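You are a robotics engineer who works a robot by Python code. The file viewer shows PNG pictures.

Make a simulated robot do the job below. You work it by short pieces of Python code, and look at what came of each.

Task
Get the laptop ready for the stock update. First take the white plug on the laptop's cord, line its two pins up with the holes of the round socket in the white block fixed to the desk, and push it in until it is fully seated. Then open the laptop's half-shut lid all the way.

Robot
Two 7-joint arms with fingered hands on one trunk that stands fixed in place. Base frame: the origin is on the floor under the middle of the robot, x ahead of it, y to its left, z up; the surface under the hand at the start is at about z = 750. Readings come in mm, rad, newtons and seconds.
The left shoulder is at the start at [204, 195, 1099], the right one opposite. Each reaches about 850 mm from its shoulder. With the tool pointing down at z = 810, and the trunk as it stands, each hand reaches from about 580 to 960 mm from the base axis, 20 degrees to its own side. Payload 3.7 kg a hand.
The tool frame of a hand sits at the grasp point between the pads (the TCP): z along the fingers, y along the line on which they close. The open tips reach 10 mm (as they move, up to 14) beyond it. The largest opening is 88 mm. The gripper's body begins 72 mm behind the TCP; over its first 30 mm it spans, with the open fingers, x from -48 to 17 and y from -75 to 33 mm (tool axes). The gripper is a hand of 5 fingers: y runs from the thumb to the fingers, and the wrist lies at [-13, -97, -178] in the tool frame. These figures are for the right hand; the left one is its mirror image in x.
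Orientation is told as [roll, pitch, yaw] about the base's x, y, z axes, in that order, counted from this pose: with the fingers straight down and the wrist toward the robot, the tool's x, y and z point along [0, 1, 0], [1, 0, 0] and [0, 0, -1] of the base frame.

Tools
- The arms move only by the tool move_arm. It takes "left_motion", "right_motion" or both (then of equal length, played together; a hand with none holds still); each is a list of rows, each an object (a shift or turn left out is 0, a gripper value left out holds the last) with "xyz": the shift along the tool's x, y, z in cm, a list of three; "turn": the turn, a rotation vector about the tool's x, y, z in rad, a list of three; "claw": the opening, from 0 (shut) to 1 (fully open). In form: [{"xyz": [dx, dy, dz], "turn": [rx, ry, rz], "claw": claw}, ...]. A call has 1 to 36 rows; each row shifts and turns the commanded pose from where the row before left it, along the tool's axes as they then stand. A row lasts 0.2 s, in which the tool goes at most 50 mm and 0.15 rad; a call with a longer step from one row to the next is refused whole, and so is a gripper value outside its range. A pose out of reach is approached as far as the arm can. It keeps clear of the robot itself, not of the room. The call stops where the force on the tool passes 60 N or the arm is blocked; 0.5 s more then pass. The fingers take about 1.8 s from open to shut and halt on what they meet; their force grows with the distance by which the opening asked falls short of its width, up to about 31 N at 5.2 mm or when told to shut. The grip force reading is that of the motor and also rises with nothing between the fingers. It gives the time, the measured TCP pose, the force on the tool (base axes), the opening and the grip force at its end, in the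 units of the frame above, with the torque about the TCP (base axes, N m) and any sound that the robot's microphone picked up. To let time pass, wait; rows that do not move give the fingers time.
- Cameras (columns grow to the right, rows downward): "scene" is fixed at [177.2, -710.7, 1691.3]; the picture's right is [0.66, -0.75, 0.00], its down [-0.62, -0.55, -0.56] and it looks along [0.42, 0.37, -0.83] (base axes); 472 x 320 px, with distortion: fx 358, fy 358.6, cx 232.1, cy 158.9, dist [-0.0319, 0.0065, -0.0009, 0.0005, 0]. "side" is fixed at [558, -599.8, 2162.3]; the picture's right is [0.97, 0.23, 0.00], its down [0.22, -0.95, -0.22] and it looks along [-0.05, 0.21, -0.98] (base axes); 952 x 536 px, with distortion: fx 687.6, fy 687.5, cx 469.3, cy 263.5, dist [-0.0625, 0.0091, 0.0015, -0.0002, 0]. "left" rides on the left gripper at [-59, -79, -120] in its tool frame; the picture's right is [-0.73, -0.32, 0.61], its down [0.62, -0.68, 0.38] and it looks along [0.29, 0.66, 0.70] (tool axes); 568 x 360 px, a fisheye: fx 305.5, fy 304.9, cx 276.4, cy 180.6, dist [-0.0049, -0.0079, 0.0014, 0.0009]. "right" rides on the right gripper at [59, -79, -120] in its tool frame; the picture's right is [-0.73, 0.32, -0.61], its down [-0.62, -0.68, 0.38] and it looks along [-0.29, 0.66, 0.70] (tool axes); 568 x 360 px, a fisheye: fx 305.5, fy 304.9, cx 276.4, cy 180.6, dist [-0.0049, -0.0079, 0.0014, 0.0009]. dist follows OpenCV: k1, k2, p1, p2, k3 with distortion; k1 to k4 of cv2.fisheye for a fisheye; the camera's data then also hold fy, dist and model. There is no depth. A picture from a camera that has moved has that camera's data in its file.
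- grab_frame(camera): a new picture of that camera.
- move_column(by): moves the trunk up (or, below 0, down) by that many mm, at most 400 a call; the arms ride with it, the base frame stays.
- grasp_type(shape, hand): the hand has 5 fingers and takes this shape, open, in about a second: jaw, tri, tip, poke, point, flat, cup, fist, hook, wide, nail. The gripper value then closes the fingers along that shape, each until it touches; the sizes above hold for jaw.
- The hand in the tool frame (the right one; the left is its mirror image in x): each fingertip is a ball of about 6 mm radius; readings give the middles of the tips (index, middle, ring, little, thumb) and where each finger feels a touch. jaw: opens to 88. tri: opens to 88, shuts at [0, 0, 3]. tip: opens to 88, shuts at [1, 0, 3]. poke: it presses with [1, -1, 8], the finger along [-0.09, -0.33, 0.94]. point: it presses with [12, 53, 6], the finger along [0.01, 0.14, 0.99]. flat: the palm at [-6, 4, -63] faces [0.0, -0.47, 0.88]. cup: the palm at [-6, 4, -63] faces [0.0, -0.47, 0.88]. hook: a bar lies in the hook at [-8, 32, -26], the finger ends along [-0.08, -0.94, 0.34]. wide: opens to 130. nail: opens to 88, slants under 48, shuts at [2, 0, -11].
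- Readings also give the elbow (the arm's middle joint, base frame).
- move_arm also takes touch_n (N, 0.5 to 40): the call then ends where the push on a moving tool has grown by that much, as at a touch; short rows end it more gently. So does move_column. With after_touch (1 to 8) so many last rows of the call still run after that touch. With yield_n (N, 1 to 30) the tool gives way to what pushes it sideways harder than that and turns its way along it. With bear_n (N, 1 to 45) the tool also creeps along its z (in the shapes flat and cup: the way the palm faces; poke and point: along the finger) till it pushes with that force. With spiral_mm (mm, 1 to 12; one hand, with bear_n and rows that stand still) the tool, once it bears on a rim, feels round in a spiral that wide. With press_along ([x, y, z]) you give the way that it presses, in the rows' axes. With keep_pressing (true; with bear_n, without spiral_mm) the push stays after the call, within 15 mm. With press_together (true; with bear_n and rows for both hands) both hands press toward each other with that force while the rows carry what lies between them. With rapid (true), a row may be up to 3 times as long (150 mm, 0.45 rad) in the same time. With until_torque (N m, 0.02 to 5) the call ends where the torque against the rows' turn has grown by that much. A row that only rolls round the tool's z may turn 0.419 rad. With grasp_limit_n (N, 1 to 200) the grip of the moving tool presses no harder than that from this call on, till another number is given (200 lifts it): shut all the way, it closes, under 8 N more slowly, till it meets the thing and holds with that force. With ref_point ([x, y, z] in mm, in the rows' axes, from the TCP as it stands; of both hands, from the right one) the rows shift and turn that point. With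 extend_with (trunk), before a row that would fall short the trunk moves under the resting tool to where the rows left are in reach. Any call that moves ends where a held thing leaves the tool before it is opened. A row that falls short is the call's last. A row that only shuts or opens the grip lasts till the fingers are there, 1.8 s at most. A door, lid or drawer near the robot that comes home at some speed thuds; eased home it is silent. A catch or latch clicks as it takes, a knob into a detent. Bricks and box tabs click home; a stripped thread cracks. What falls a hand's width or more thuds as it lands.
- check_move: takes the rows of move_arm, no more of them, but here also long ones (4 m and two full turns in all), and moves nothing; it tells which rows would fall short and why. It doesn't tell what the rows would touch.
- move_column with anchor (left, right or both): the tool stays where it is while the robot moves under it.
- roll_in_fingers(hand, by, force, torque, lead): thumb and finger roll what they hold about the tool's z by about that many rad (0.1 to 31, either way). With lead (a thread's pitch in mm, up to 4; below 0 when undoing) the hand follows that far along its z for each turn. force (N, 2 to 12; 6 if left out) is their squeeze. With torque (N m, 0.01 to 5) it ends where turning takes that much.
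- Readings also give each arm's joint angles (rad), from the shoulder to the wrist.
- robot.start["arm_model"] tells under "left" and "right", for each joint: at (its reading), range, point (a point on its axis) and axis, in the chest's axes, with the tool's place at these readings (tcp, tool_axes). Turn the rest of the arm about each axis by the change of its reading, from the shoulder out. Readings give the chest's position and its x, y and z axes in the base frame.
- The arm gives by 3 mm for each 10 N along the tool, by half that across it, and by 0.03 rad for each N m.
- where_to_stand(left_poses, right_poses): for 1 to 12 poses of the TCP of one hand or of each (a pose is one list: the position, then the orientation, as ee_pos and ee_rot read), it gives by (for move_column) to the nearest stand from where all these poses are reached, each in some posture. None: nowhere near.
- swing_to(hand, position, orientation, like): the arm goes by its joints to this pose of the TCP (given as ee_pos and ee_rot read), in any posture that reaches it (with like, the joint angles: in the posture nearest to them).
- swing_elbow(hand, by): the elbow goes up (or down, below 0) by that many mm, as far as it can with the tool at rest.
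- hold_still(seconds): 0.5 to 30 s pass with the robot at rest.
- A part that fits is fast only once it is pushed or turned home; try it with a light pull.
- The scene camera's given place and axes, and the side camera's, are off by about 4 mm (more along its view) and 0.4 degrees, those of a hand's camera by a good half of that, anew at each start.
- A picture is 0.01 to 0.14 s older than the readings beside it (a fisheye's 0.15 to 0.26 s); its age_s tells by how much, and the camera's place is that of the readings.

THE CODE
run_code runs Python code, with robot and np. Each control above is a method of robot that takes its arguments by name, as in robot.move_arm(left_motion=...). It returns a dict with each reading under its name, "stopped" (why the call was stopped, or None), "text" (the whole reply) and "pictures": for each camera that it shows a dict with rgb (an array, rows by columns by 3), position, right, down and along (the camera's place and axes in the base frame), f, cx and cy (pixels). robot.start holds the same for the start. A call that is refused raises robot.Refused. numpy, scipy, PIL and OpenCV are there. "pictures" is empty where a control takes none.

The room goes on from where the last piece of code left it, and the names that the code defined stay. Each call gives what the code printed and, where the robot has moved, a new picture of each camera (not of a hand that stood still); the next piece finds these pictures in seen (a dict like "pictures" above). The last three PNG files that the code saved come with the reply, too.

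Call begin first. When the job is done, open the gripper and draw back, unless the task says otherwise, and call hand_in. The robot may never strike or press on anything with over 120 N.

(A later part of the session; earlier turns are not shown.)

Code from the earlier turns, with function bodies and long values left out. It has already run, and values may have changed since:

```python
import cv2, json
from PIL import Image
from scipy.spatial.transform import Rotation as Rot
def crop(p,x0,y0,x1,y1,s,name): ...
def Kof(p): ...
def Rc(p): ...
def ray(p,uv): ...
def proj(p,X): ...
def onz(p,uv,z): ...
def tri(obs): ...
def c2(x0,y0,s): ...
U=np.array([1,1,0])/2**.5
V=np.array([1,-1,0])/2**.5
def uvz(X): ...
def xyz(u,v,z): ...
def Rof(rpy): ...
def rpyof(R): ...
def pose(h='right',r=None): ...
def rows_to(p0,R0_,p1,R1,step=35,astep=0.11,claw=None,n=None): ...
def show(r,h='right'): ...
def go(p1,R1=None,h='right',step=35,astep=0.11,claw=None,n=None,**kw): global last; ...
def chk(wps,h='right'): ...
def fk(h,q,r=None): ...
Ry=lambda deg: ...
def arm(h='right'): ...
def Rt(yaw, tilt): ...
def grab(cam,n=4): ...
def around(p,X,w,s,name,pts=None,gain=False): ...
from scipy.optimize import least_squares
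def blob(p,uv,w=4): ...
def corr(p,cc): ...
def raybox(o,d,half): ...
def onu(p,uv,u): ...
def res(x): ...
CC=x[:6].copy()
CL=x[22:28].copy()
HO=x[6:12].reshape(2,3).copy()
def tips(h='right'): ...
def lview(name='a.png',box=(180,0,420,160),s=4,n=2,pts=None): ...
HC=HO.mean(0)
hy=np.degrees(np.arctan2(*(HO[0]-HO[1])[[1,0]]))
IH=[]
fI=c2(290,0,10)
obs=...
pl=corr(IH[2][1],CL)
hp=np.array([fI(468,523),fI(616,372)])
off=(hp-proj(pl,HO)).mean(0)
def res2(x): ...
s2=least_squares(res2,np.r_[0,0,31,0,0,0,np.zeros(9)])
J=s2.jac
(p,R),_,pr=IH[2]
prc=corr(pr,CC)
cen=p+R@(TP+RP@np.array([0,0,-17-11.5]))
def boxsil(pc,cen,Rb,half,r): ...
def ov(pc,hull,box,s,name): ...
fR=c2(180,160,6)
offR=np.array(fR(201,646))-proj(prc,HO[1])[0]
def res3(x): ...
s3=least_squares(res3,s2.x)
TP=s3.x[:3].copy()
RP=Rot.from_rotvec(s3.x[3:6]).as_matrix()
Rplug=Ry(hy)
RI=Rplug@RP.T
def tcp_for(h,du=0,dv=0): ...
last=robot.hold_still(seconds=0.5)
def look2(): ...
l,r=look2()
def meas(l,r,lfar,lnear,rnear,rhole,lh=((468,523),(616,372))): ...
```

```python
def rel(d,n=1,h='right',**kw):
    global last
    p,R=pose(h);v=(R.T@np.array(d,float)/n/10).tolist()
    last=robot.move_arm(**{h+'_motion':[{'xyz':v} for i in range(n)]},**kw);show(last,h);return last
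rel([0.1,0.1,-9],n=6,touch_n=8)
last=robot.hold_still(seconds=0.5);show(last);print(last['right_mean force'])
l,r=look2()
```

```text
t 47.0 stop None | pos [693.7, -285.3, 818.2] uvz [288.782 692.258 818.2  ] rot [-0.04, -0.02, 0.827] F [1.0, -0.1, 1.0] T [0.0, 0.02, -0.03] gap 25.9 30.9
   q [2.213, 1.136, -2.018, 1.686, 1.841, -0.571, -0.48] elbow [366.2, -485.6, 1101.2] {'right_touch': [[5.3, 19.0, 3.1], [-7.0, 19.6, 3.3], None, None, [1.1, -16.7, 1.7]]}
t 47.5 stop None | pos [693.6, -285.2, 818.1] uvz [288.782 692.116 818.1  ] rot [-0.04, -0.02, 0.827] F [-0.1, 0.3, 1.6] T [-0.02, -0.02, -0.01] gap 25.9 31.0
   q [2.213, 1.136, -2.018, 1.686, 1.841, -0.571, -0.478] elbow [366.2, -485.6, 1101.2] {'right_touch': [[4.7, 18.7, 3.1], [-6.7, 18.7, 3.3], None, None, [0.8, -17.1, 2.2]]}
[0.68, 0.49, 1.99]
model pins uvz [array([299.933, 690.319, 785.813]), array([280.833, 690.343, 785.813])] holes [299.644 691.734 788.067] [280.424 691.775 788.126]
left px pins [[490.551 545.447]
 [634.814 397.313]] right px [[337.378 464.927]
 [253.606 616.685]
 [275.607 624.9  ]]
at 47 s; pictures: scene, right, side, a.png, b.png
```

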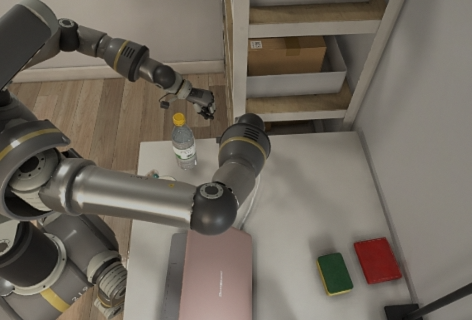

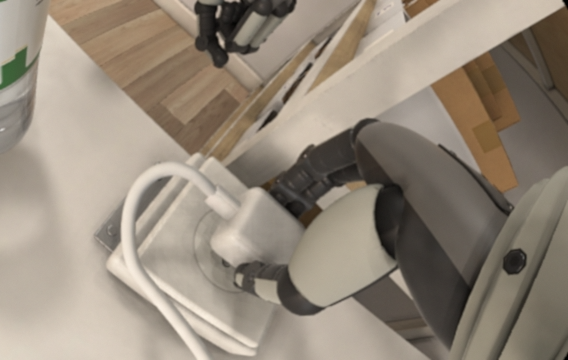

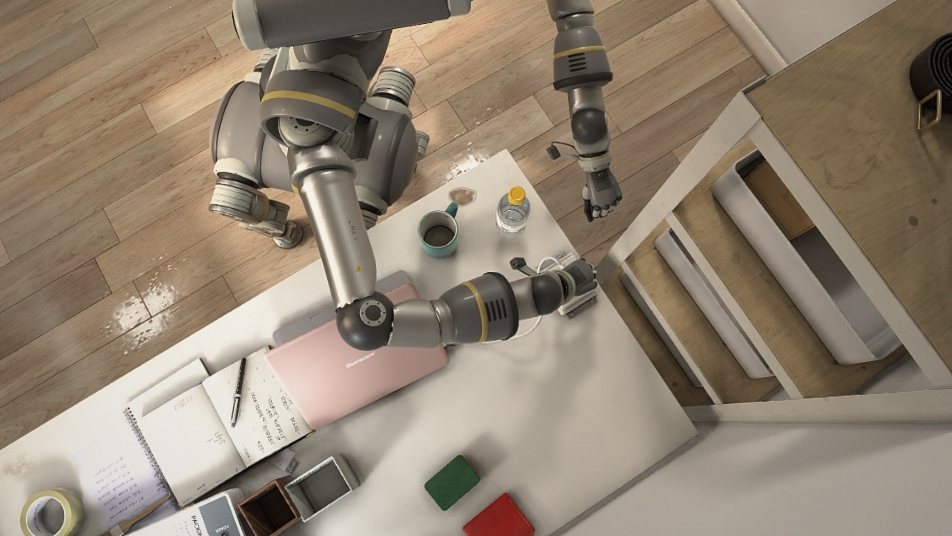

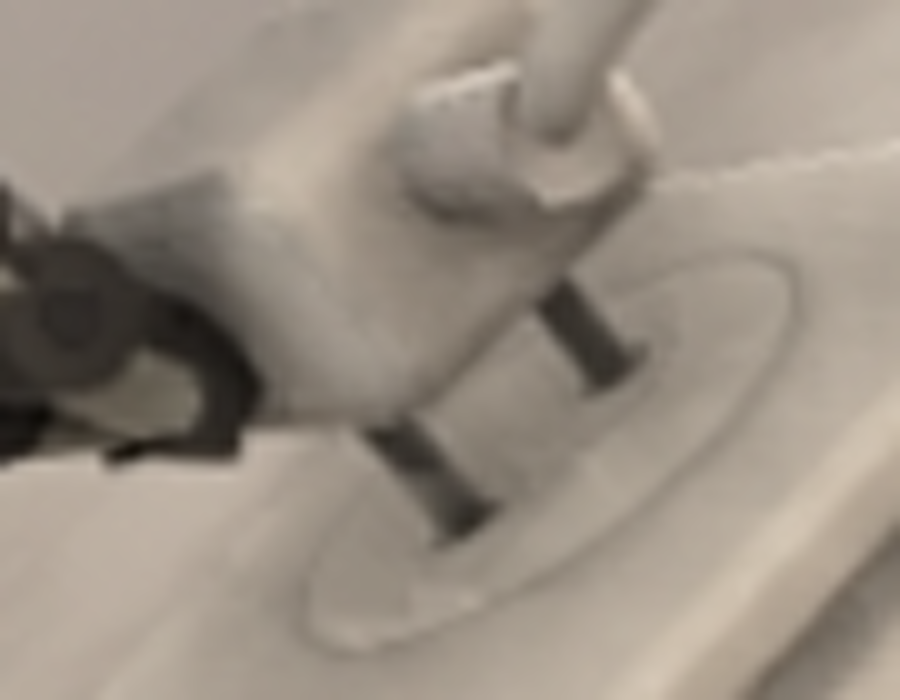

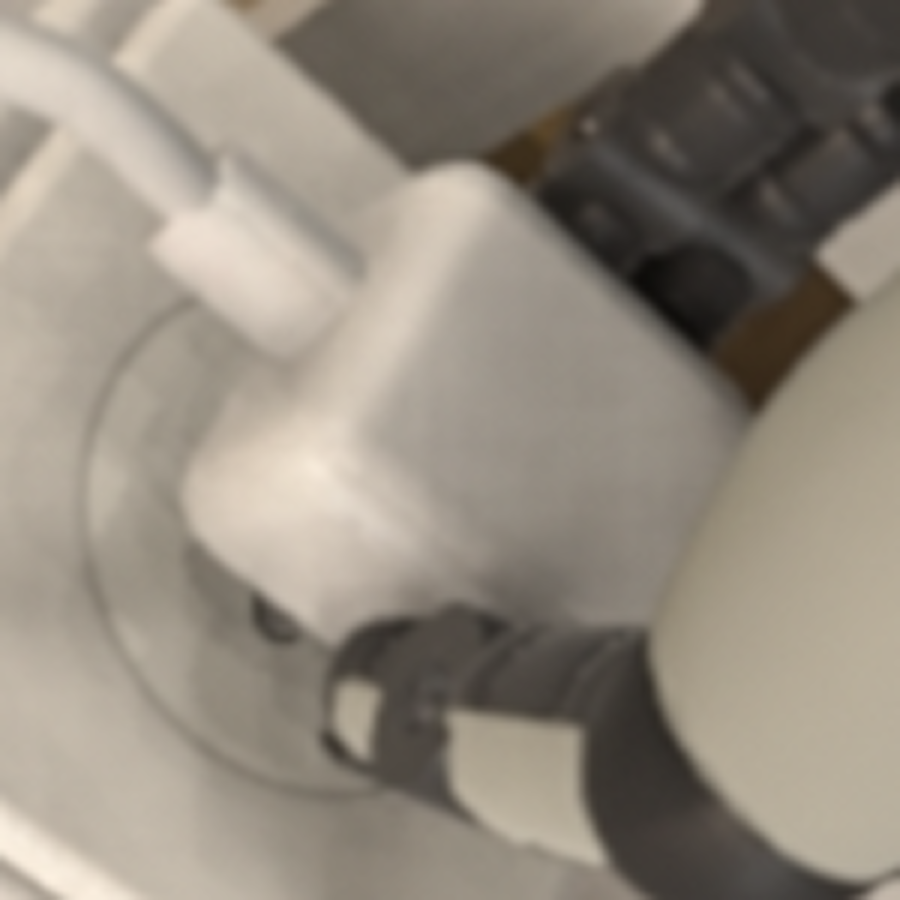

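```python
rel([0,0,-20],n=14,touch_n=20); print([l for l in last['text'].split('\n') if 'sound' in l or 'hear' in l])
last=robot.hold_still(seconds=0.5);show(last);print(last['right_mean force'])
l,r=look2()
```

```text
t 50.7 stop None | pos [695.0, -284.5, 806.4] uvz [290.267 692.611 806.4  ] rot [-0.043, -0.029, 0.82] F [-1.2, -2.9, 16.1] T [-0.03, 0.06, -0.2] gap 26.2 31.0
   q [2.224, 1.122, -2.063, 1.679, 1.85, -0.522, -0.483] elbow [374.7, -485.7, 1099.7] {'right_touch': [[7.1, 17.6, 4.1], [-7.5, 18.3, 2.7], None, None, [-0.4, -18.2, 2.6]]}
[]
t 51.2 stop None | pos [695.0, -284.4, 806.4] uvz [290.338 692.54  806.4  ] rot [-0.043, -0.029, 0.82] F [-1.4, -1.8, 16.0] T [-0.02, 0.07, -0.21] gap 26.2 30.9
   q [2.224, 1.122, -2.063, 1.679, 1.85, -0.524, -0.483] elbow [374.7, -485.7, 1099.7] {'right_touch': [[7.3, 17.8, 2.7], [-6.9, 18.7, 1.5], None, None, [1.1, -17.8, 1.8]]}
[-1.07, -2.73, 16.59]
model pins uvz [array([301.795, 690.909, 774.212]), array([282.696, 690.798, 774.037])] holes [299.644 691.734 788.067] [280.424 691.775 788.126]
left px pins [[553.892 658.35 ]
 [696.543 511.421]] right px [[332.436 458.848]
 [248.468 609.115]
 [326.233 607.805]]
at 51 s; pictures: scene, right, side, a.png, b.png
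```

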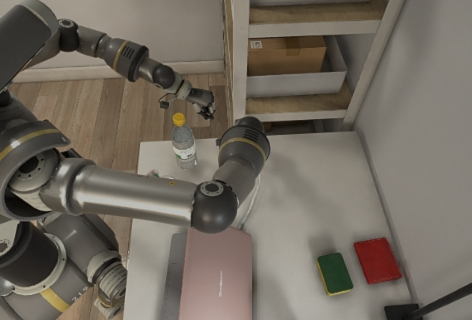

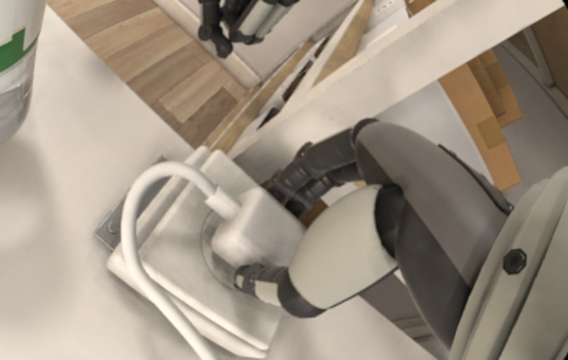

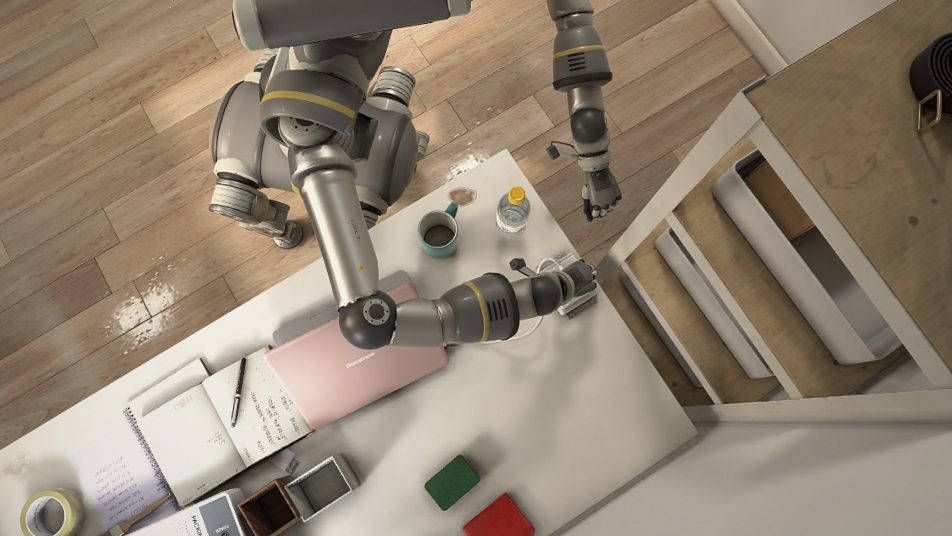

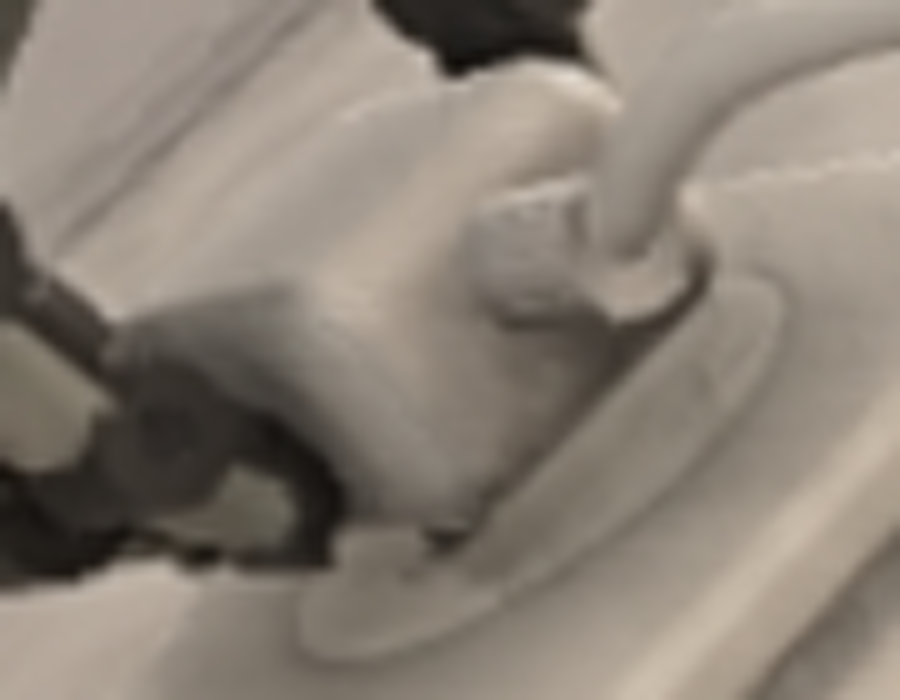

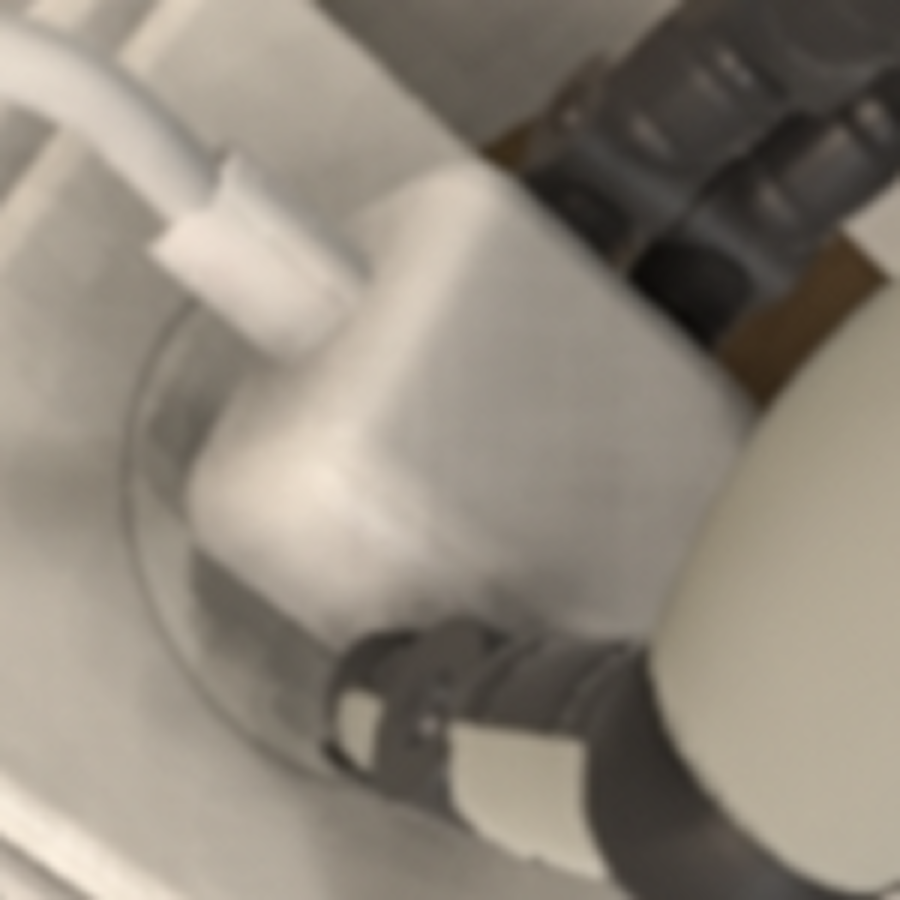

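```python
p,R=pose();v=(R.T@np.array([-0.2,-0.6,-8.])/8/10).tolist()
last=robot.move_arm(right_motion=[{'xyz':v,'turn':[0,0,0.0015]} for i in range(8)],touch_n=18);show(last);print([l for l in last['text'].split('\n') if 'sound' in l or 'hear' in l])
last=robot.hold_still(seconds=0.5);show(last);print(last['right_mean force'])
l,r=look2()
```

```text
t 53.1 stop None | pos [695.0, -284.4, 802.0] uvz [290.338 692.54  802.   ] rot [-0.047, -0.024, 0.808] F [-0.4, -2.5, 20.6] T [-0.1, 0.11, -0.1] gap 26.1 31.0
   q [2.213, 1.117, -2.066, 1.676, 1.829, -0.506, -0.461] elbow [376.3, -483.6, 1101.1] {'right_touch': [[8.5, 18.1, 3.6], [-5.8, 18.3, 2.1], None, None, [1.1, -18.2, 2.3]]}
['heard: snap']
t 53.7 stop None | pos [695.0, -284.4, 802.0] uvz [290.338 692.54  802.   ] rot [-0.046, -0.026, 0.808] F [-0.6, -1.7, 20.7] T [-0.07, 0.1, -0.09] gap 26.1 31.1
   q [2.213, 1.117, -2.068, 1.676, 1.827, -0.506, -0.459] elbow [376.3, -483.6, 1101.1] {'right_touch': [[9.1, 18.2, 2.9], [-5.5, 17.2, 1.9], None, None, [1.1, -18.5, 2.1]]}
[-0.16, -1.77, 20.44]
model pins uvz [array([301.719, 691.146, 769.774]), array([282.622, 690.805, 769.654])] holes [299.644 691.734 788.067] [280.424 691.775 788.126]
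left px pins [[586.87  700.886]
 [728.817 553.848]] right px [[331.132 464.705]
 [245.863 617.501]
 [353.399 608.036]]
at 54 s; pictures: scene, right, side, a.png, b.png
```

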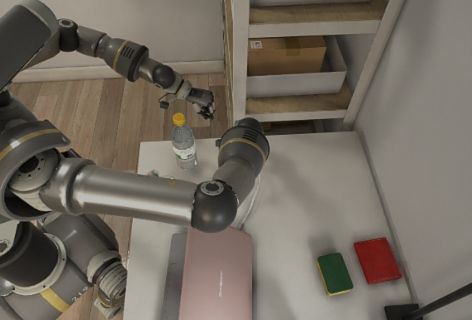

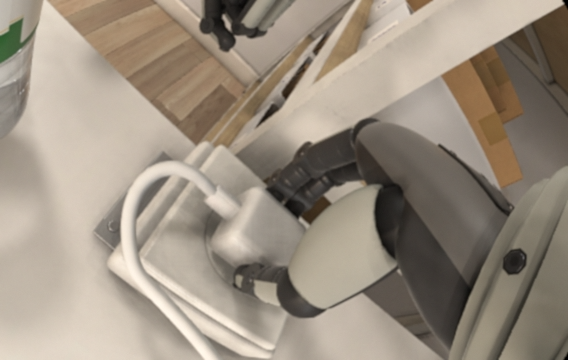

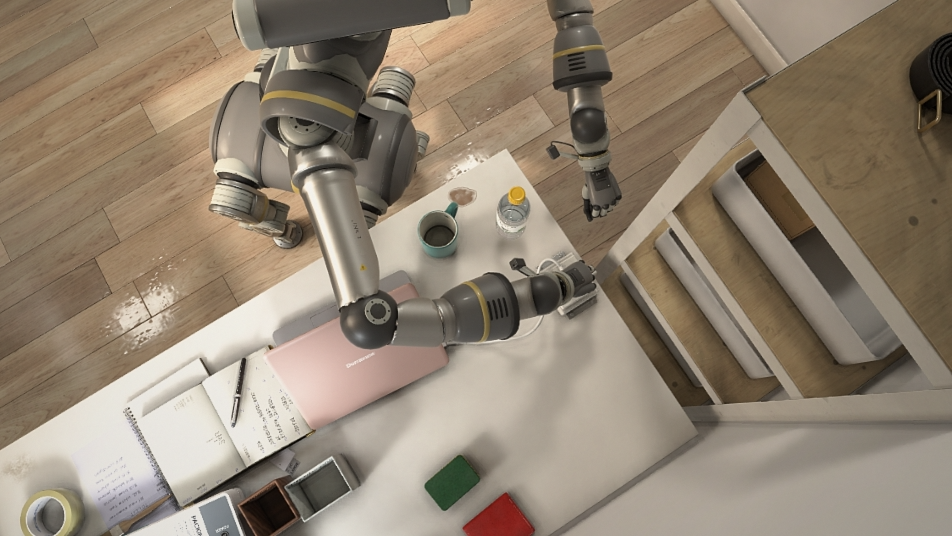

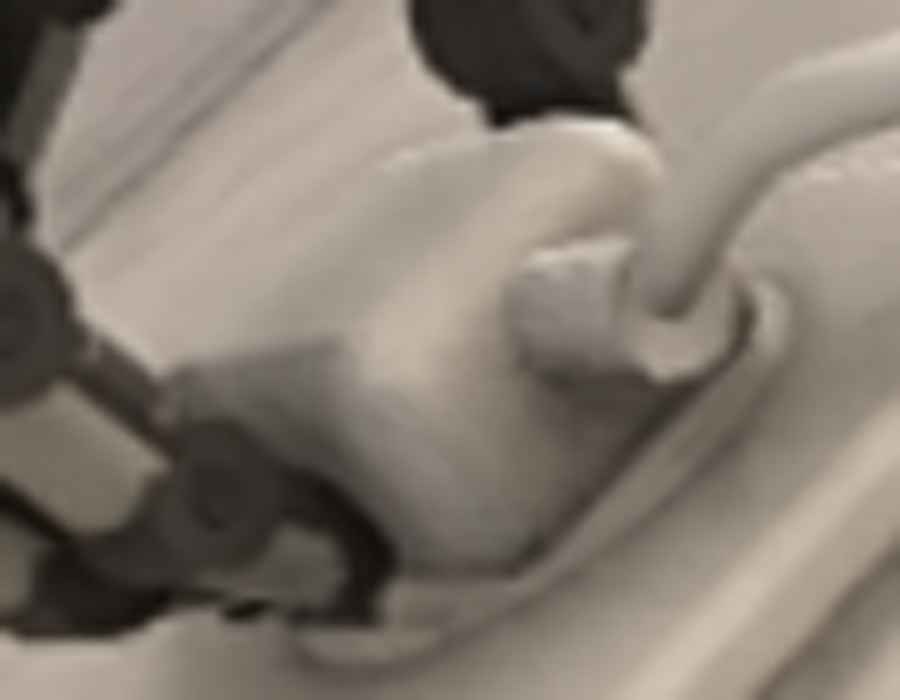

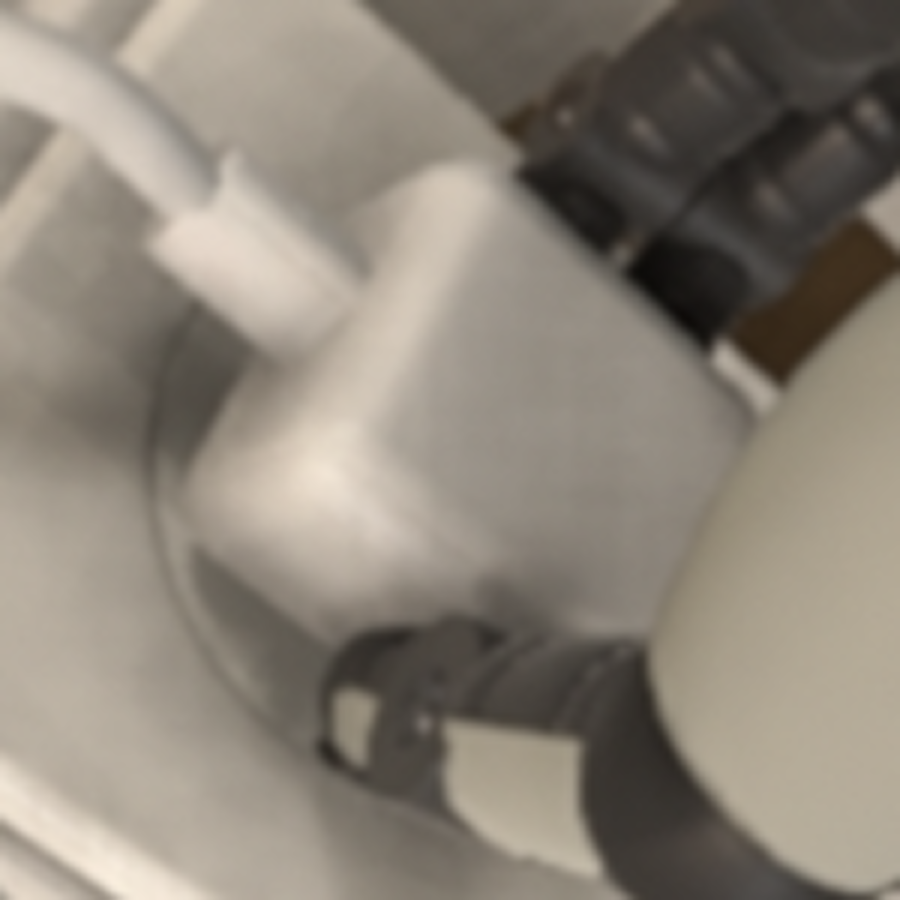

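```python
l0=l
rel([0,0,-3.5],n=4,touch_n=14); print([l for l in last['text'].split('\n') if 'heard' in l])
last=robot.hold_still(seconds=0.5);show(last);print(last['right_mean force'])
l,r=look2()
def shift(a,b,box):
    x0,y0,x1,y1=box;A=a['rgb'][y0:y1,x0:x1].mean(2).astype(np.float32);B=b['rgb'][y0:y1,x0:x1].mean(2).astype(np.float32)
    w=np.eye(2,3,dtype=np.float32);cc,w=cv2.findTransformECC(A,B,w,cv2.MOTION_TRANSLATION,(3,100,1e-6),None,1);return cc,w[:,2]
print('plug shift px',shift(l0,l,(332,18,362,45)))
```

```text
t 54.6 stop None | pos [695.1, -284.3, 801.6] uvz [290.479 692.54  801.6  ] rot [-0.048, -0.028, 0.807] F [-2.9, -2.8, 25.1] T [-0.09, 0.14, -0.08] gap 26.1 31.4
   q [2.21, 1.117, -2.066, 1.674, 1.827, -0.503, -0.461] elbow [375.3, -480.9, 1100.9] {'right_touch': [[7.5, 18.3, 3.1], [-5.8, 18.3, 1.9], None, None, [1.5, -17.9, 1.7]]}
[]
t 55.1 stop None | pos [695.1, -284.3, 801.6] uvz [290.479 692.54  801.6  ] rot [-0.048, -0.028, 0.807] F [-2.8, -2.4, 25.5] T [-0.1, 0.11, -0.09] gap 26.1 30.7
   q [2.21, 1.117, -2.065, 1.674, 1.827, -0.503, -0.461] elbow [377.1, -482.9, 1101.2] {'right_touch': [[8.2, 18.3, 2.9], [-5.8, 17.5, 2.0], None, None, [1.0, -17.7, 2.3]]}
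[-1.89, -2.8, 24.71]
model pins uvz [array([301.928, 691.221, 769.394]), array([282.832, 690.86 , 769.235])] holes [299.644 691.734 788.067] [280.424 691.775 788.126]
left px pins [[603.049 727.543]
 [745.345 580.579]] right px [[325.646 462.711]
 [241.073 613.453]
 [348.337 604.154]]
plug shift px (0.9813060003101253, array([-0.187,  0.547], dtype=float32))
at 55 s; pictures: scene, side, a.png, b.png
```

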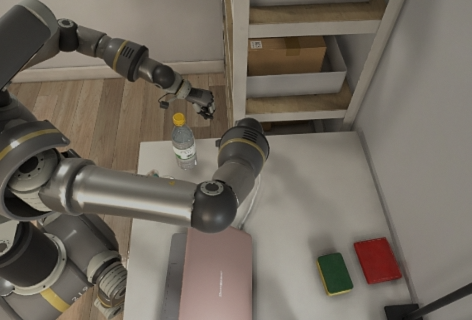

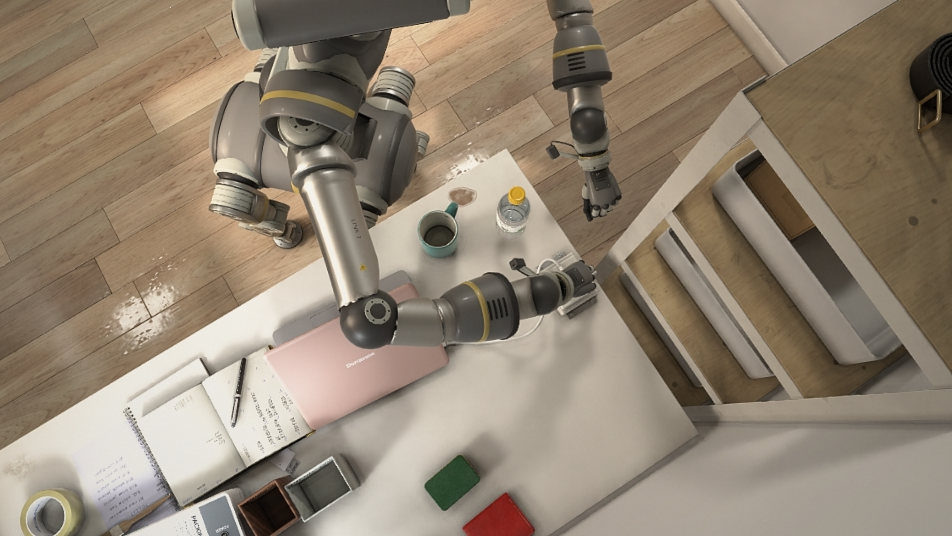

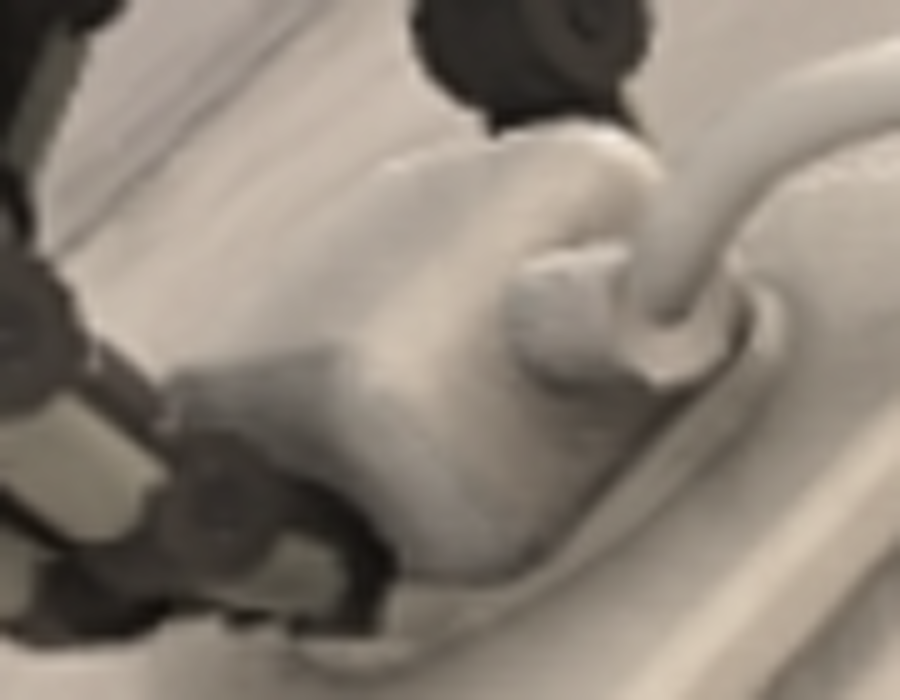

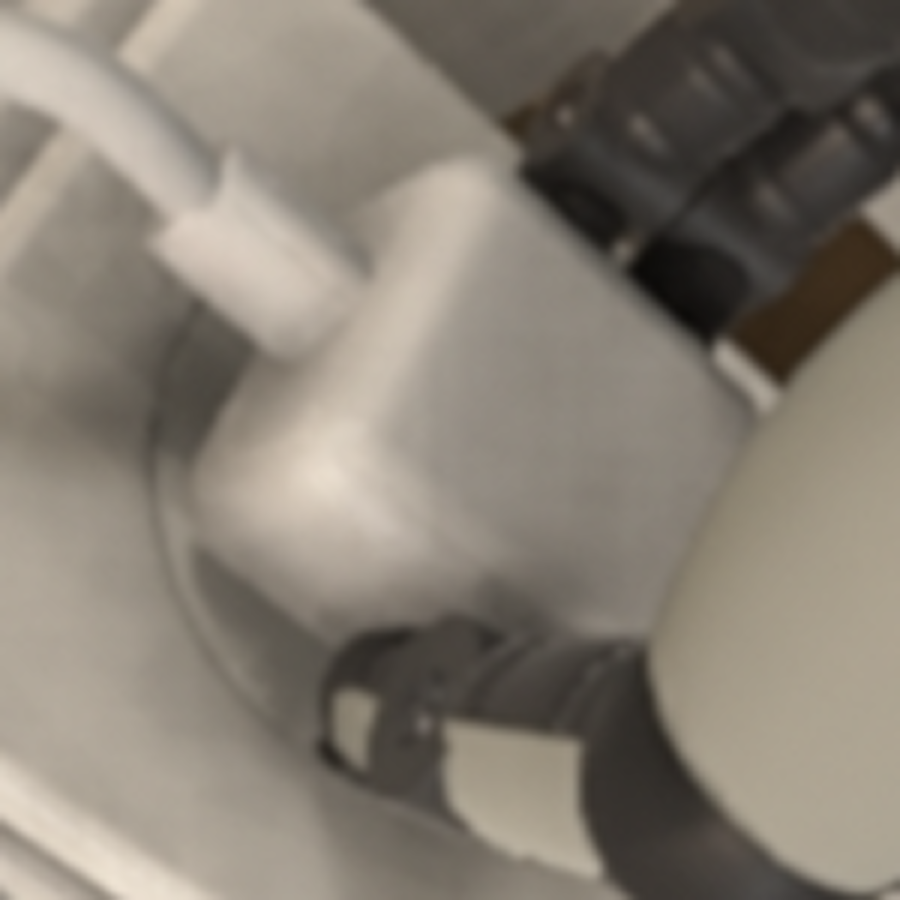

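```python
rel([0.3,0.4,7],n=4)
last=robot.hold_still(seconds=0.5);print(last['right_mean force'])
last=robot.move_arm(right_motion=[{'claw':0.45},{'claw':0.68},{}]);show(last)
rel([0,0,50],n=5)
l,r=look2()
```

```text
t 56.1 stop None | pos [694.9, -284.2, 802.3] uvz [290.409 692.328 802.3  ] rot [-0.05, -0.023, 0.809] F [0.8, -2.8, 14.9] T [-0.06, 0.14, -0.12] gap 26.1 31.5
   q [2.215, 1.119, -2.065, 1.679, 1.819, -0.511, -0.452] elbow [373.4, -480.7, 1098.8] {'right_touch': [[8.6, 17.9, 3.3], [-6.2, 17.5, 1.7], None, None, [1.0, -17.9, 2.7]]}
[0.87, -3.09, 14.64]
t 59.6 stop None | pos [695.2, -285.2, 802.4] uvz [289.914 693.247 802.4  ] rot [-0.051, -0.025, 0.808] F [-0.4, 0.2, 0.5] T [0.0, 0.03, 0.04] gap 58.9 0.0
   q [2.217, 1.124, -2.059, 1.684, 1.813, -0.515, -0.447] elbow [369.7, -484.6, 1100.7] {}
t 61.1 stop None | pos [693.9, -285.0, 842.8] uvz [289.136 692.187 842.8  ] rot [-0.041, -0.019, 0.816] F [-0.1, -0.2, -0.6] T [0.0, 0.04, -0.01] gap 58.9 0.1
   q [2.279, 1.157, -2.016, 1.721, 1.817, -0.621, -0.421] elbow [361.5, -486.1, 1111.8] {}
model pins uvz [array([300.275, 690.546, 810.501]), array([281.175, 690.36 , 810.519])] holes [299.644 691.734 788.067] [280.424 691.775 788.126]
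left px pins [[295.92  321.556]
 [449.687 173.807]] right px [[338.888 466.567]
 [255.282 618.819]
 [155.566 667.324]]
at 61 s; pictures: scene, right, side, a.png, b.png
```

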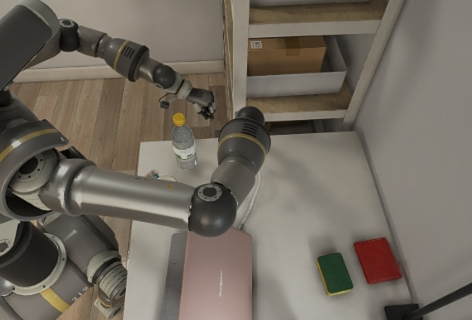

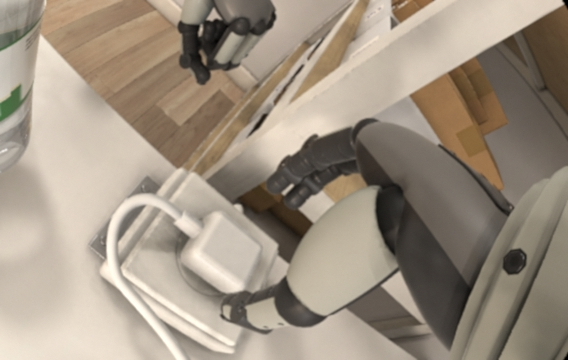

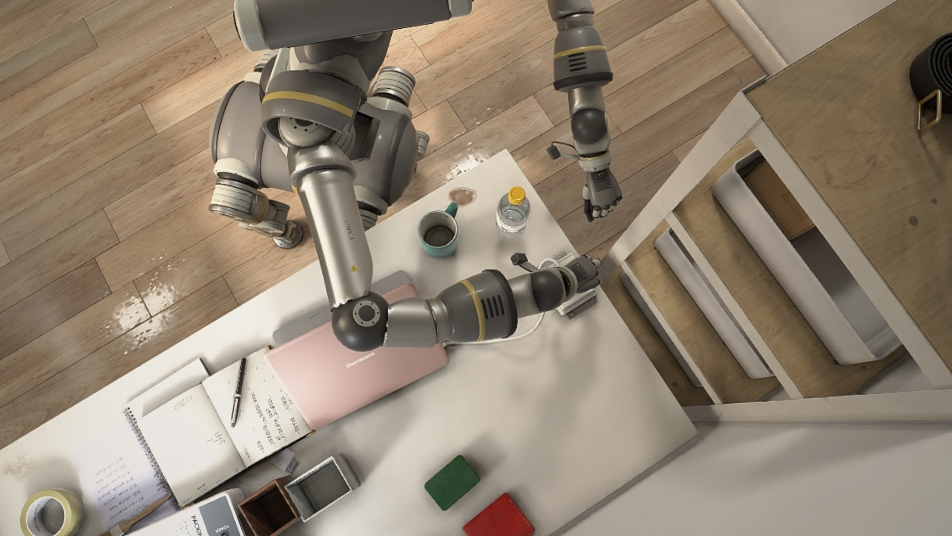

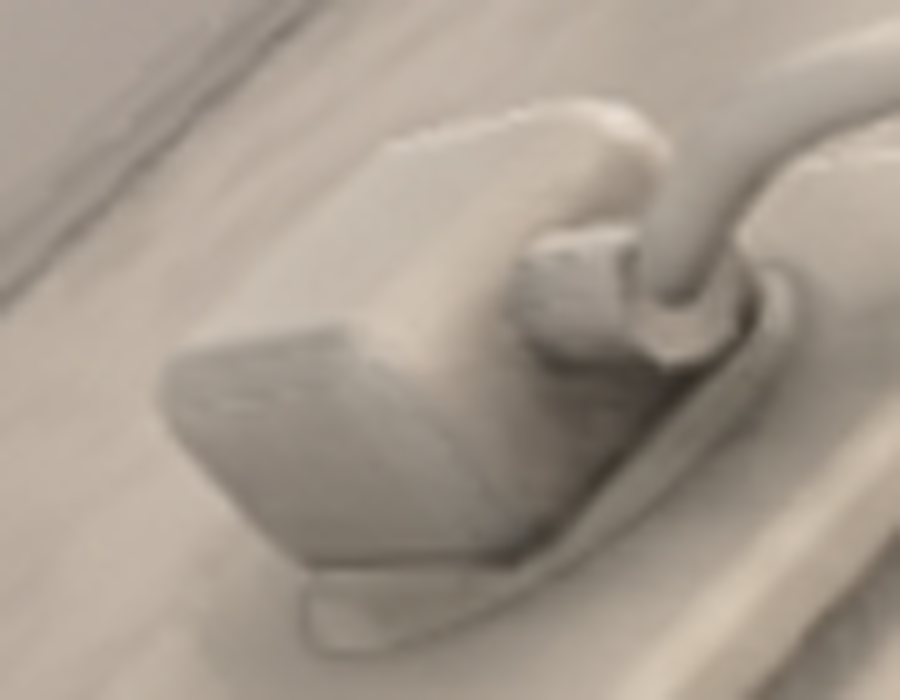

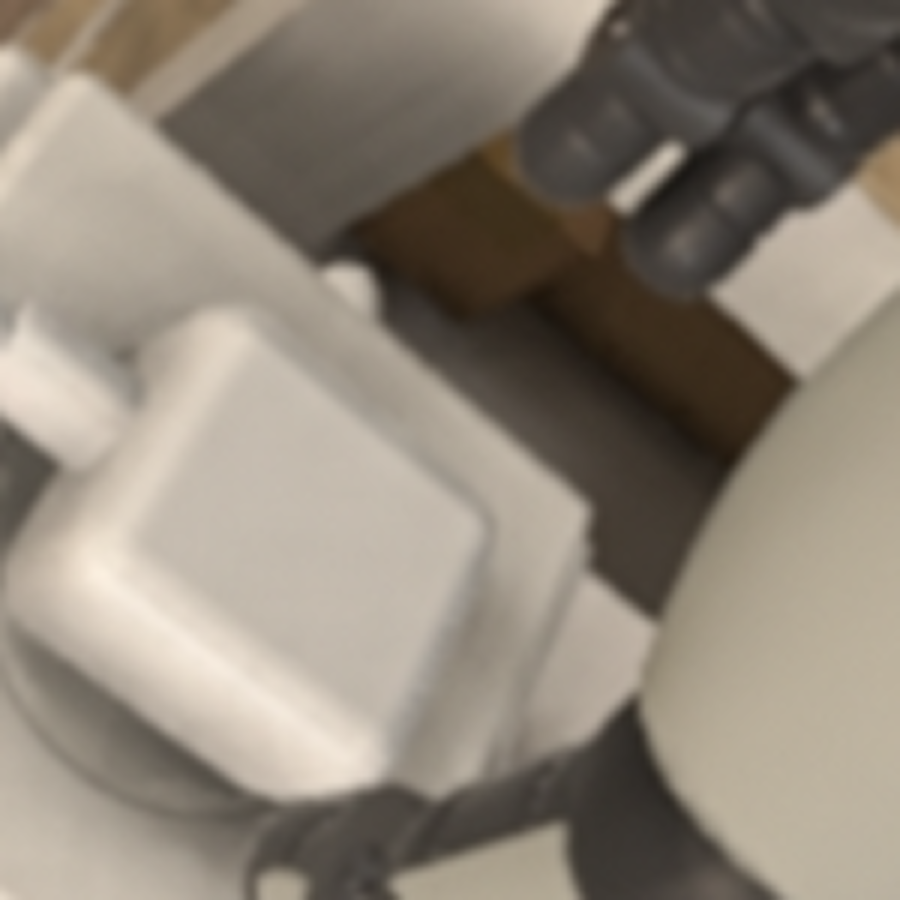

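```python
ov(l,boxsil(l,HC+[0,0,11.6],Ry(45),np.array([20.1,18,11.6]),5.4)+off,(290,0,380,70),10,'b.png')
go(xyz(250,720,930),Ry(45)); arm()
go(xyz(425,595,715),Rt(-60,22),'left',step=15,touch_n=5); arm('left')
l=corr(grab('left',4),CL)
around(l,HC+[0,0,8],45,10,'a.png')
```

```text
t 62.2 stop None | pos [685.8, -332.3, 931.2] uvz [249.962 719.905 931.2  ] rot [0.008, -0.006, 0.786] F [-0.5, -0.8, 0.7] T [0.0, -0.02, -0.02] gap 58.9 0.0
   q [2.421, 1.251, -1.922, 1.667, 1.962, -0.909, -0.504] elbow [331.1, -500.6, 1128.8] {}
[[6.0, 283.0, 1099.0], [-120.0, 591.0, 1128.0], [152.0, 735.0, 1108.0], [250.0, 721.0, 931.0]]
t 65.1 stop None | pos [720.4, -119.4, 716.4] uvz [424.971 593.828 716.4  ] rot [-0.003, -0.382, -1.051] F [-0.2, 0.5, -0.1] T [0.0, 0.01, 0.0] gap 80.6 0.1
   q [1.737, 0.29, -1.782, 1.307, 0.939, -0.161, 0.368] elbow [503.9, 264.0, 969.7] {}
[[282.0, 7.0, 1099.0], [542.0, 172.0, 971.0], [478.0, 447.0, 845.0], [425.0, 594.0, 716.0]]
a.png x0,y0,s 255 0 10
at 65 s; pictures: scene, right, left, side, b.png, a.png
```

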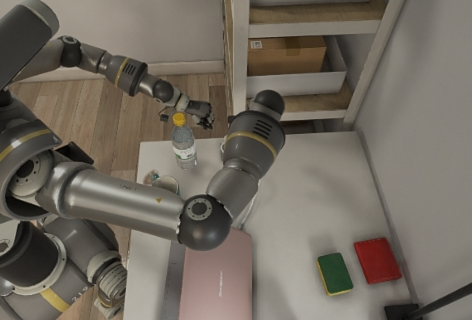

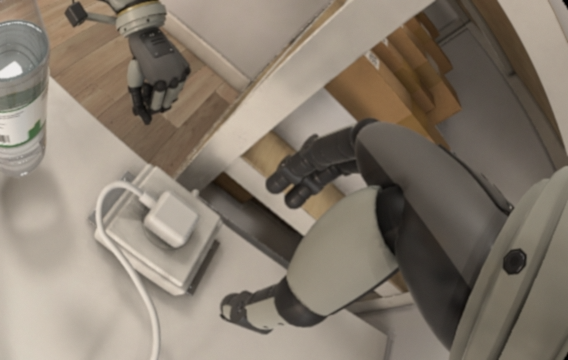

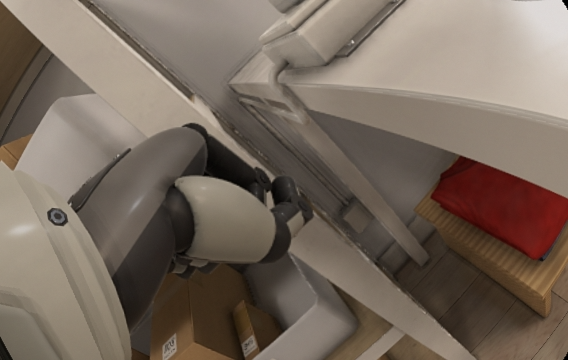

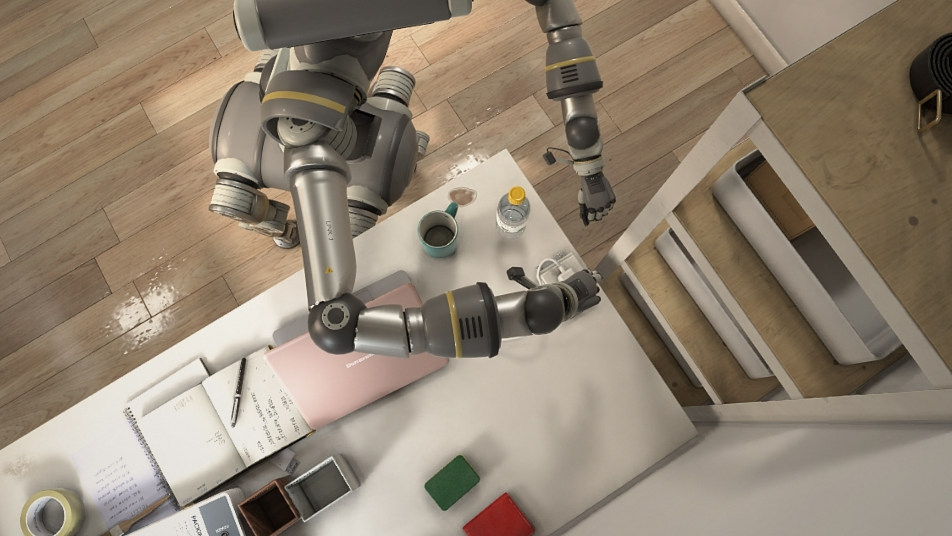

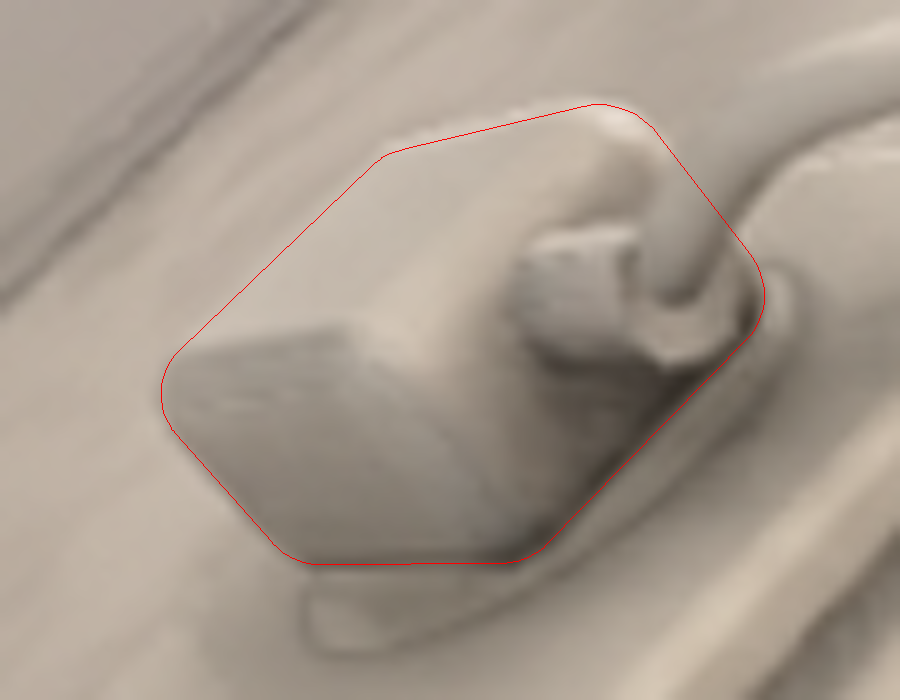

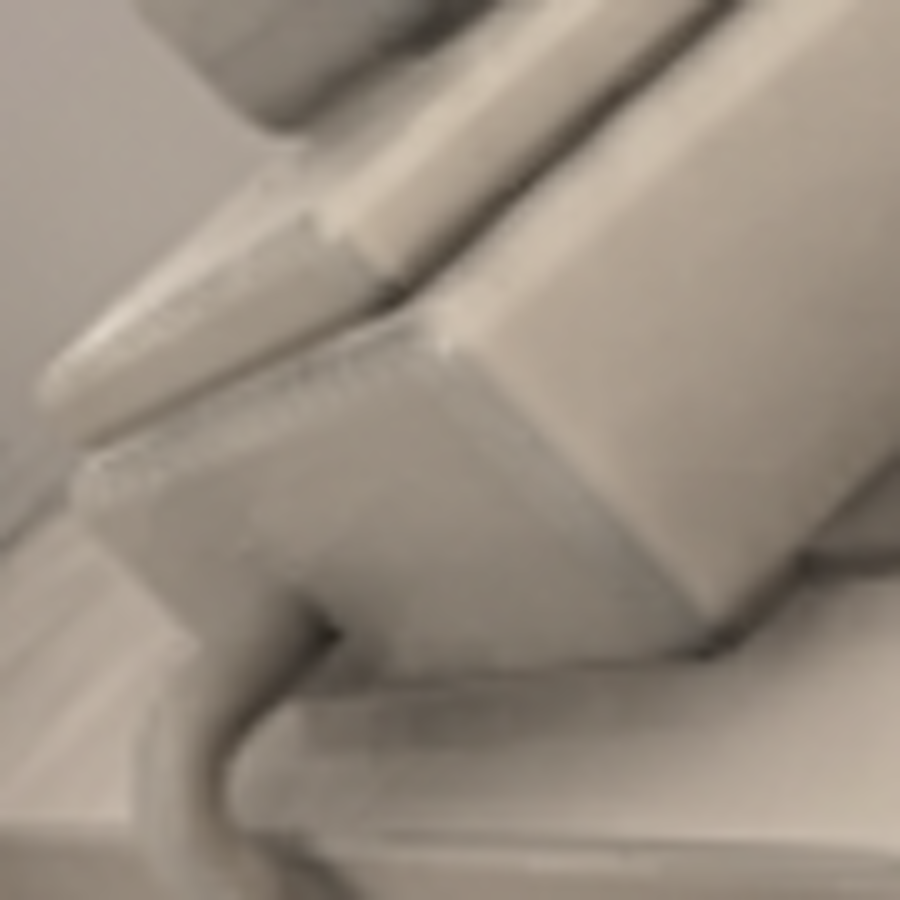

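```python
go(xyz(428,595,752),Rt(-60,40),'left',step=15); 
l=corr(grab('left',4),CL);print(uvz(l['position']))
around(l,HC+[0,0,8],40,11,'a.png')
go(xyz(450,500,900),Rt(-45,25),'left'); arm('left')
```

```text
t 66.1 stop None | pos [722.4, -117.7, 752.5] uvz [427.587 594.04  752.5  ] rot [-0.002, -0.695, -1.044] F [0.1, 0.3, -0.1] T [0.02, 0.01, -0.02] gap 80.6 0.0
   q [1.518, 0.38, -1.499, 1.37, 0.737, 0.03, 0.307] elbow [469.9, 290.9, 921.5] {}
[410.813 441.365 793.923]
a.png x0,y0,s 322 17 11
t 67.8 stop None | pos [673.0, -35.8, 899.4] uvz [450.568 501.197 899.4  ] rot [0.0, -0.436, -0.784] F [-0.2, 0.0, 0.0] T [-0.03, 0.02, -0.01] gap 80.6 0.0
   q [1.496, 0.602, -1.084, 2.049, 0.618, -0.916, 0.581] elbow [446.5, 359.9, 940.5] {}
[[282.0, 8.0, 1098.0], [572.0, 61.0, 940.0], [462.0, 338.0, 1019.0], [450.0, 501.0, 899.0]]
at 68 s; pictures: scene, left, side, a.png
```

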